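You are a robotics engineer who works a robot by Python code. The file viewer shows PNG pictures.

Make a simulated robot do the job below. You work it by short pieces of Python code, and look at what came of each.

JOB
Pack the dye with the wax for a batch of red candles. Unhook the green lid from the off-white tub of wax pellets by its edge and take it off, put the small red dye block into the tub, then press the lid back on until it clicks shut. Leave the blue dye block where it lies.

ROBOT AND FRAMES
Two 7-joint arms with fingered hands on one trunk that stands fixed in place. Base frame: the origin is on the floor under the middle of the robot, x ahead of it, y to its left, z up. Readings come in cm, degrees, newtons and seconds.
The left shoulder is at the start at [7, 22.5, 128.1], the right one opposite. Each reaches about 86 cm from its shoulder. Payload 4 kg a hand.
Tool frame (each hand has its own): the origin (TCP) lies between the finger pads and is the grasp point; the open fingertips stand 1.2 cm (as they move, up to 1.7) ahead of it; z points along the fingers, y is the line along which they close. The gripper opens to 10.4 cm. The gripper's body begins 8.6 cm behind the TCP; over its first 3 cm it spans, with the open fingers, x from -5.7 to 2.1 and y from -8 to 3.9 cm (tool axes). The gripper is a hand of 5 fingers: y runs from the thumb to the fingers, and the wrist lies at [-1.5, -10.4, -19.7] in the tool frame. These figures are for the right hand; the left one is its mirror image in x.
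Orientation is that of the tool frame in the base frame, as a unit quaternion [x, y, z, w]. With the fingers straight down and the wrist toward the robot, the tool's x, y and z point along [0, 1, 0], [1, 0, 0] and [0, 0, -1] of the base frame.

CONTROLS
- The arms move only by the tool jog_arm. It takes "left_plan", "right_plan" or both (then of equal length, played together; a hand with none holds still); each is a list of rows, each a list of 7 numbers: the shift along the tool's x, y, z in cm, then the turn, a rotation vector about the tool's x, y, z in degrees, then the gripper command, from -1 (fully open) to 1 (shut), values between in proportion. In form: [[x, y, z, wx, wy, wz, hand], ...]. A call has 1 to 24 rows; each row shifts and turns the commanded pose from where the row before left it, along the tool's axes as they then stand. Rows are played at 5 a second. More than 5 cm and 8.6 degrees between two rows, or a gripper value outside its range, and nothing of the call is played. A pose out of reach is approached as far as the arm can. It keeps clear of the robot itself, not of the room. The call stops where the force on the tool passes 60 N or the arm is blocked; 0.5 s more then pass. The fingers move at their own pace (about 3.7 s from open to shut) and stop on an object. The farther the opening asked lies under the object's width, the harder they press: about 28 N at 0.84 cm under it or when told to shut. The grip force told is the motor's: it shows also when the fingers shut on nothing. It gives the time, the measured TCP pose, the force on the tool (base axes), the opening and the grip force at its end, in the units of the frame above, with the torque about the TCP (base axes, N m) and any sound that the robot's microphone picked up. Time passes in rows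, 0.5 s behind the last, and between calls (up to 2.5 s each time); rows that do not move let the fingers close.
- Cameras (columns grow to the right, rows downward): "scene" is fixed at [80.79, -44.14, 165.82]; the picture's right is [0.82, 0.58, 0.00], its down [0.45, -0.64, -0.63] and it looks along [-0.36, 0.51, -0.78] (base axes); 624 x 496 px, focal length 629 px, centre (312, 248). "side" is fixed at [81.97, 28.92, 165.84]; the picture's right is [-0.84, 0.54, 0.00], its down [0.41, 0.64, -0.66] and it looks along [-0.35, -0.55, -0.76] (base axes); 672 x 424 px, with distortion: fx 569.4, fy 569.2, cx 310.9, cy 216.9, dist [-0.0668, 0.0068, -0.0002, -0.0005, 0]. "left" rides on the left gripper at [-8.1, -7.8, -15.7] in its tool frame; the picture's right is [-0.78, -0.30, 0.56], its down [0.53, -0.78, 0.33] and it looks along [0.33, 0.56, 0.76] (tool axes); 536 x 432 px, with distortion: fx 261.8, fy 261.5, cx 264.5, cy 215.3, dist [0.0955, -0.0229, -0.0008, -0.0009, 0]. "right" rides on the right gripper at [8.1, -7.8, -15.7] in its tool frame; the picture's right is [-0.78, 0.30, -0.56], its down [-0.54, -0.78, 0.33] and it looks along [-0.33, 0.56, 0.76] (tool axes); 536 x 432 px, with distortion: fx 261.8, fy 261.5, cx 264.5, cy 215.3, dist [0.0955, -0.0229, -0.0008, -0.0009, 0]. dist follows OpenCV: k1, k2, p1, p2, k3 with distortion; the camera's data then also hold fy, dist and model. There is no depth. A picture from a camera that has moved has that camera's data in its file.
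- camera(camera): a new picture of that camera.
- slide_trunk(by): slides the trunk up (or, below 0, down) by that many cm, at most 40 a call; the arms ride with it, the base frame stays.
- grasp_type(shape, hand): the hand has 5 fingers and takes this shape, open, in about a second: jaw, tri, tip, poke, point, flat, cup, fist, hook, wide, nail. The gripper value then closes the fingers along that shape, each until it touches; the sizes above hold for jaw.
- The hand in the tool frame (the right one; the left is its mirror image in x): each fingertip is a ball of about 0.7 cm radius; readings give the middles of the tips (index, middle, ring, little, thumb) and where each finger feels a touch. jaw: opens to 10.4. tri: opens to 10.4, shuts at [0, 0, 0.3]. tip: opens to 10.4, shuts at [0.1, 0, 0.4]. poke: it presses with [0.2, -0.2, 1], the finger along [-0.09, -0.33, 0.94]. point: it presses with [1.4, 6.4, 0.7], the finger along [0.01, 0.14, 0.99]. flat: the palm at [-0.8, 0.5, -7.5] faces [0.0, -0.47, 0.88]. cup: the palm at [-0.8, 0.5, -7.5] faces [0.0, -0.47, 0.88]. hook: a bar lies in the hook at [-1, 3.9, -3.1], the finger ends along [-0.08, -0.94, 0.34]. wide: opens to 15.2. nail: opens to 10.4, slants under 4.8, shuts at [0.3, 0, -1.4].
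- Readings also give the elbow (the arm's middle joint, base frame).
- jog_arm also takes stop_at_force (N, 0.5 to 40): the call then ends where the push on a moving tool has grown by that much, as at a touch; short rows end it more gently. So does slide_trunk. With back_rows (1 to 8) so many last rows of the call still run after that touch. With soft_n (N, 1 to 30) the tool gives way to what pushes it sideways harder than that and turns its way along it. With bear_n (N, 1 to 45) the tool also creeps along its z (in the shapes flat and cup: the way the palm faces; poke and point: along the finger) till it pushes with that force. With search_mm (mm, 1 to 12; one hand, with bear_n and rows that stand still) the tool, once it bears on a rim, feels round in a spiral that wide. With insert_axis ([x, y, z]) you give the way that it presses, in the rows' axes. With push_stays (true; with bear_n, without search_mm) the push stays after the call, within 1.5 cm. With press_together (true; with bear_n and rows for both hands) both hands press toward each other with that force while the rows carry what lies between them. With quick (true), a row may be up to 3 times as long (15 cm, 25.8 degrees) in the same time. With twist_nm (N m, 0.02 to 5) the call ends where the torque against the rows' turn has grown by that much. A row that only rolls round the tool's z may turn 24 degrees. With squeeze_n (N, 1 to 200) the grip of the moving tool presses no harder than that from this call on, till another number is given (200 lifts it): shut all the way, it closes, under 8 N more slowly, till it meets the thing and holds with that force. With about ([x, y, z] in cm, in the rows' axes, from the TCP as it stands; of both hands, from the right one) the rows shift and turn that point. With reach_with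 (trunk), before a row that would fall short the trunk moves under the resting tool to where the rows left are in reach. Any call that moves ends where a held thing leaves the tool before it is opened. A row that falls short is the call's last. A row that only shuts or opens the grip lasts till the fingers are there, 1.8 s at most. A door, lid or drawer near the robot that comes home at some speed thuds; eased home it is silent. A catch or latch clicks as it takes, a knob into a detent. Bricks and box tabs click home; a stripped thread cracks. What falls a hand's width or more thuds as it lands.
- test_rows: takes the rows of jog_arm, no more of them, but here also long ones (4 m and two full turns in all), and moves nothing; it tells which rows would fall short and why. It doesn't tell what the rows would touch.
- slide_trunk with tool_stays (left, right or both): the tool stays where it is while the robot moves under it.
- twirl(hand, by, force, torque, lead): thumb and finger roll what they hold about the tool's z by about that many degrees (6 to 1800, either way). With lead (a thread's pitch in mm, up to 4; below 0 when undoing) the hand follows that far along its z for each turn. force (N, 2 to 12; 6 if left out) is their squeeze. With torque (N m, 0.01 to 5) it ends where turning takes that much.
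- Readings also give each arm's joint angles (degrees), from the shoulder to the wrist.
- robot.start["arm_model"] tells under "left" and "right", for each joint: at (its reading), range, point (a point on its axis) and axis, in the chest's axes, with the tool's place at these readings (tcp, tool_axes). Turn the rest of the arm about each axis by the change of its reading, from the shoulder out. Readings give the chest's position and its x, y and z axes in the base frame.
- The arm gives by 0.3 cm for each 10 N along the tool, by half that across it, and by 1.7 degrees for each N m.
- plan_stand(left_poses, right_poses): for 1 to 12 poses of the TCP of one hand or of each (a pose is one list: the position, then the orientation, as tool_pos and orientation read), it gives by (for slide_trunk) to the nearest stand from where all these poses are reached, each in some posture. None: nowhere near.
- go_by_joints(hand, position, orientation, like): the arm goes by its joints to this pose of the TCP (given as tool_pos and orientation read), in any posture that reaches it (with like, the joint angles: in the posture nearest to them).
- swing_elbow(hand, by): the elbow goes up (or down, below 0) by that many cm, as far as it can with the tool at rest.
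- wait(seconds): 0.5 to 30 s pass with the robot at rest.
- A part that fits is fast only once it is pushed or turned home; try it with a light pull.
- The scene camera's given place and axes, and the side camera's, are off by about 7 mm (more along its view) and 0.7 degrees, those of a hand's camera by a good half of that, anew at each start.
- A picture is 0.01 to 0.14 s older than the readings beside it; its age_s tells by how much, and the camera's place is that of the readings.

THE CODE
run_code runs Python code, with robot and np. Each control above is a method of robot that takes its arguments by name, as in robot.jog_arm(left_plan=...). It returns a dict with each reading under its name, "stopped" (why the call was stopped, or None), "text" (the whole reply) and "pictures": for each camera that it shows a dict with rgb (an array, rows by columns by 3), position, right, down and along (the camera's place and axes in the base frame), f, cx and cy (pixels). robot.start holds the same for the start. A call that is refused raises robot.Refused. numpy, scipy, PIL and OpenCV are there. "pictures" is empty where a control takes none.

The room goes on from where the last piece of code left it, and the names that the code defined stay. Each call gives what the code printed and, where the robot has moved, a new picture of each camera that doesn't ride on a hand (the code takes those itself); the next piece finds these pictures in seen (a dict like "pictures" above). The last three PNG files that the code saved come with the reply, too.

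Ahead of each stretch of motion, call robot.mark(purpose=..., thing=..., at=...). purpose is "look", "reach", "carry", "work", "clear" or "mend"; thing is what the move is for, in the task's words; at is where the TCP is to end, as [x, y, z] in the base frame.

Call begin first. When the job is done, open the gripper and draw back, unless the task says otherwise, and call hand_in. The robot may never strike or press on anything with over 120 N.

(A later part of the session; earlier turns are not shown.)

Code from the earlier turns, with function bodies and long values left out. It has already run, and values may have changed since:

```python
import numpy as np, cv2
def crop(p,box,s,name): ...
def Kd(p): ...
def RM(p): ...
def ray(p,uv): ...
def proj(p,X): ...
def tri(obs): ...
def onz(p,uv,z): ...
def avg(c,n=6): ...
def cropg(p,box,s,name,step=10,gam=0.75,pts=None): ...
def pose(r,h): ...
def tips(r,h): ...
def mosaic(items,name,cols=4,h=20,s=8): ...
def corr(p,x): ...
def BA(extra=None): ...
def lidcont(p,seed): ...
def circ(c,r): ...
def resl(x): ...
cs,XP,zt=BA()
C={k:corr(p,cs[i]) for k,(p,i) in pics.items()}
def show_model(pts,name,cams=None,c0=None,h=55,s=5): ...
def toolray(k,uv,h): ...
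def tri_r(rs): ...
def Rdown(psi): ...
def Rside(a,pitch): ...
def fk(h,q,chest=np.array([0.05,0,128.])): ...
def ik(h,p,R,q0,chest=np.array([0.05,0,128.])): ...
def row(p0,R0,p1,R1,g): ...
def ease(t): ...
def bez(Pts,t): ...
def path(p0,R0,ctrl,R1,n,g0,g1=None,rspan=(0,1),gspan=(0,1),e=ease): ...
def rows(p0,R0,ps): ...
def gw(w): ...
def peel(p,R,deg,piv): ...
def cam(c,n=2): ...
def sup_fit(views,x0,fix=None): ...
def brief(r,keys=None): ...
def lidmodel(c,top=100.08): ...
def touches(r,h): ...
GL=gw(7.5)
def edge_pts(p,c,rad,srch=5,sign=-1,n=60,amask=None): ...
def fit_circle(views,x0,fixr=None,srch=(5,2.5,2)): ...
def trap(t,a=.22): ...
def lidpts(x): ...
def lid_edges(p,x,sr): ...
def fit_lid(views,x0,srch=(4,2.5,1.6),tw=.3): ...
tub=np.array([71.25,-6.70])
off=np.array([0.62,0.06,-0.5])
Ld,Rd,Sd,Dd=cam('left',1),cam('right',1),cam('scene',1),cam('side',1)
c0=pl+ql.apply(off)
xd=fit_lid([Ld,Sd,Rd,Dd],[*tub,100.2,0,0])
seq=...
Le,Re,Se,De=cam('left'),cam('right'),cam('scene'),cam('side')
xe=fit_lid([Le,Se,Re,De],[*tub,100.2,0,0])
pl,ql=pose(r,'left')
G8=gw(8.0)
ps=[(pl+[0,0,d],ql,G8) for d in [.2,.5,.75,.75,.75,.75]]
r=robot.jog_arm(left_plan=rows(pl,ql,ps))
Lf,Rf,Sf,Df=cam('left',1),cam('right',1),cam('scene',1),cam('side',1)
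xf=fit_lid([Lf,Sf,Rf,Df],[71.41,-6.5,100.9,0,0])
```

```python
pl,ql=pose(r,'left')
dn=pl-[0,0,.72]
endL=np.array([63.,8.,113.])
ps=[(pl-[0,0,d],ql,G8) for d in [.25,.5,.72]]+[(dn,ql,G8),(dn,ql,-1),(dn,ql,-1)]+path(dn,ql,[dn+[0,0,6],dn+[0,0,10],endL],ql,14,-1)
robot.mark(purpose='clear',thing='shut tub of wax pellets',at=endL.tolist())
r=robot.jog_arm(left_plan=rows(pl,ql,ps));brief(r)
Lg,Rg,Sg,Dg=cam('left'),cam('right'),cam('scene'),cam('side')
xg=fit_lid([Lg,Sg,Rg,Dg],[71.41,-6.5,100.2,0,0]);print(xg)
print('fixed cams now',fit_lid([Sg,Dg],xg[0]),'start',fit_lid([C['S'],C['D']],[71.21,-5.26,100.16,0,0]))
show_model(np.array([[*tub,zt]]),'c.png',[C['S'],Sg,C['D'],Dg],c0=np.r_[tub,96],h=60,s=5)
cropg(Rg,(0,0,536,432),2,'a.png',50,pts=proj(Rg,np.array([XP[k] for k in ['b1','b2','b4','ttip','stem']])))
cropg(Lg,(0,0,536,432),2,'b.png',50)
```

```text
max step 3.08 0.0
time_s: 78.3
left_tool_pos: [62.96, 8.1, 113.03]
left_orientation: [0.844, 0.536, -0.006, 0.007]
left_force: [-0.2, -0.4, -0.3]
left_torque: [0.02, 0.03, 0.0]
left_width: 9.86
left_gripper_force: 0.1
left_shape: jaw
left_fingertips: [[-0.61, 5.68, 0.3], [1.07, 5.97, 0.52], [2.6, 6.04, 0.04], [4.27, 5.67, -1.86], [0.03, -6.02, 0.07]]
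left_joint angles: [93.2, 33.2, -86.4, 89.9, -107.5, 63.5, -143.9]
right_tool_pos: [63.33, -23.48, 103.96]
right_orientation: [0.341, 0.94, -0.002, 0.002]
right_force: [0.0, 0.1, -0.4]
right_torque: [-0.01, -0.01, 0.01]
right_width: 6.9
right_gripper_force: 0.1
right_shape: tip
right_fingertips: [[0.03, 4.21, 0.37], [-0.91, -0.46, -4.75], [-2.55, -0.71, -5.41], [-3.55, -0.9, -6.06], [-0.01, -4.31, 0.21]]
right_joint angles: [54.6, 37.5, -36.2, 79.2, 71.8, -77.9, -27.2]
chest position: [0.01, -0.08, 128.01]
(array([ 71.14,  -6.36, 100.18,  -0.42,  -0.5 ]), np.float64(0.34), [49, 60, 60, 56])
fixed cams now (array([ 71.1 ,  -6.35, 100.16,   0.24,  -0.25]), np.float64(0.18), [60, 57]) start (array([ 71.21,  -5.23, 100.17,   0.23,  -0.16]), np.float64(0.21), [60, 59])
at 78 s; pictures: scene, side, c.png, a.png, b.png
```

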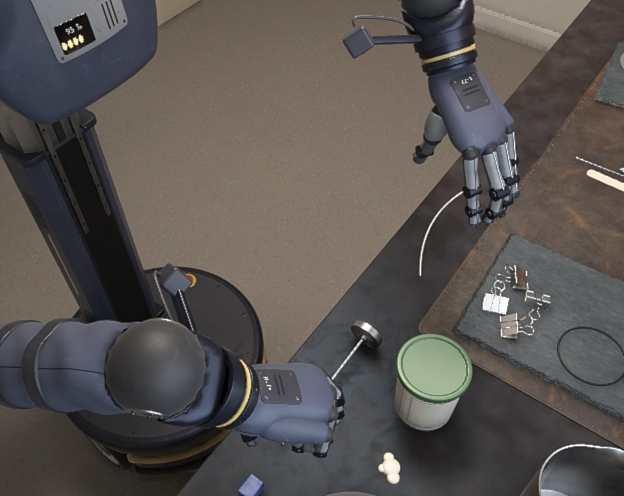

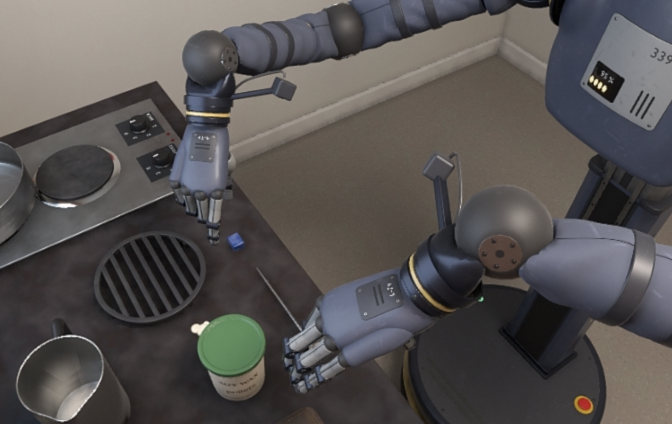

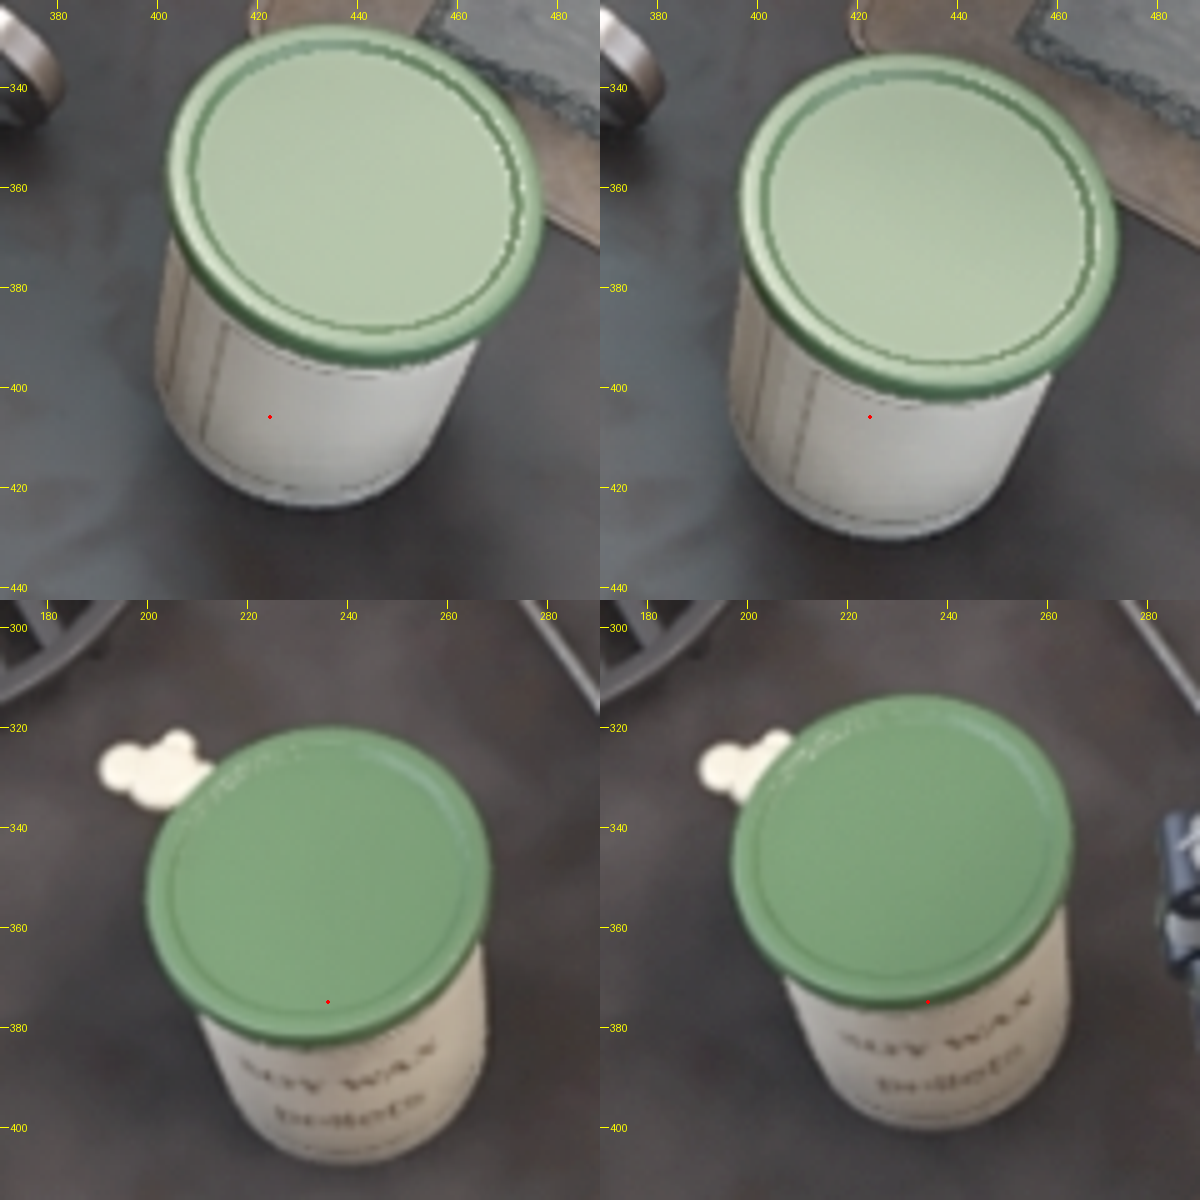

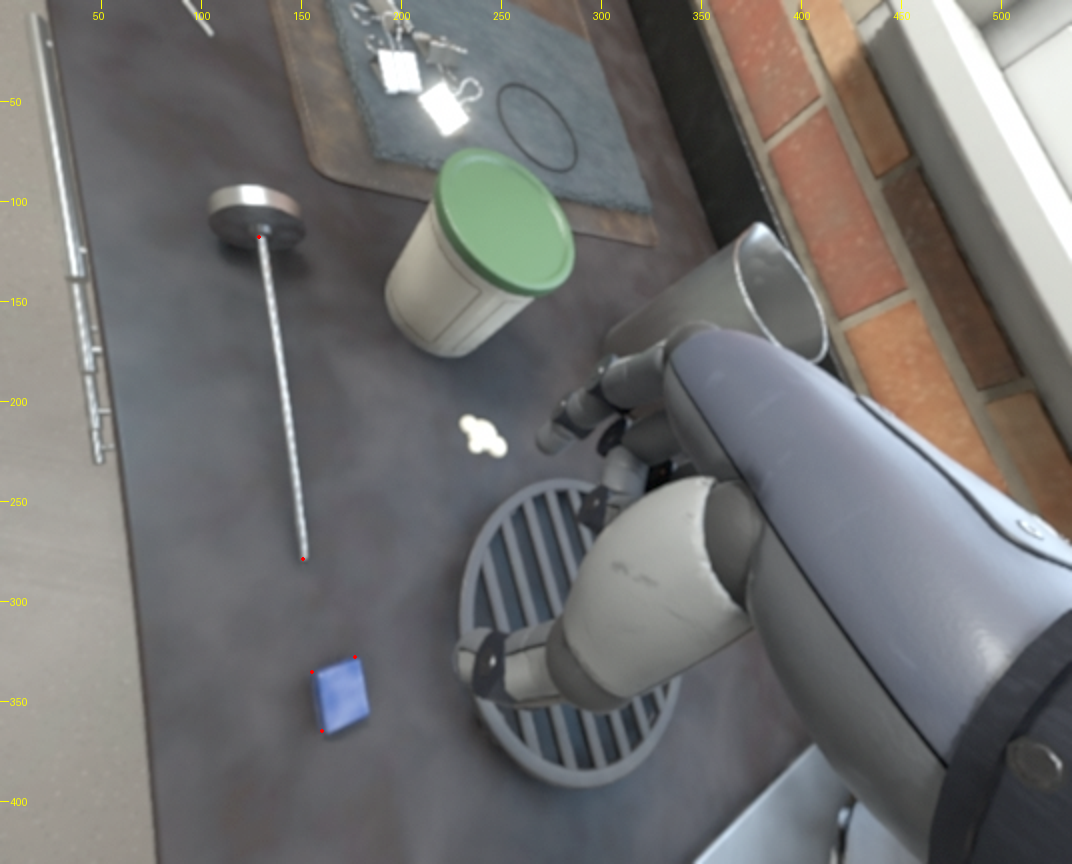

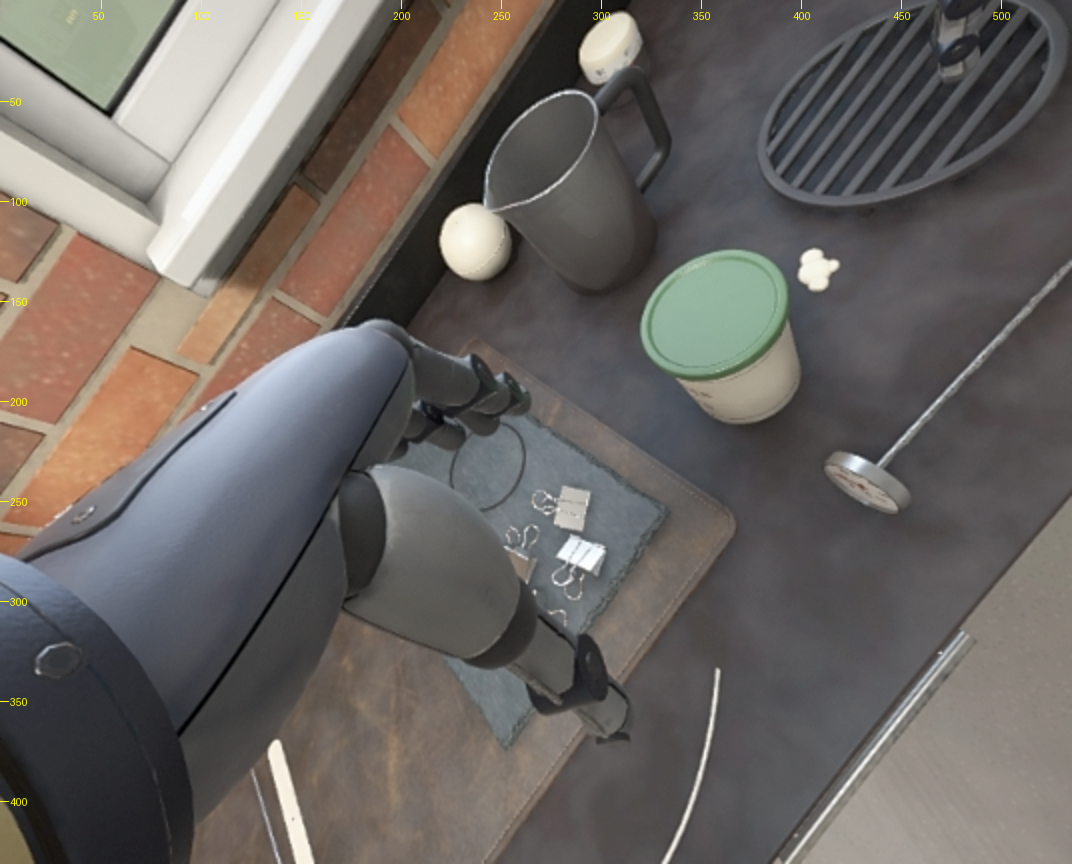

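Request:
hand_in()

```text
Handed in.
```

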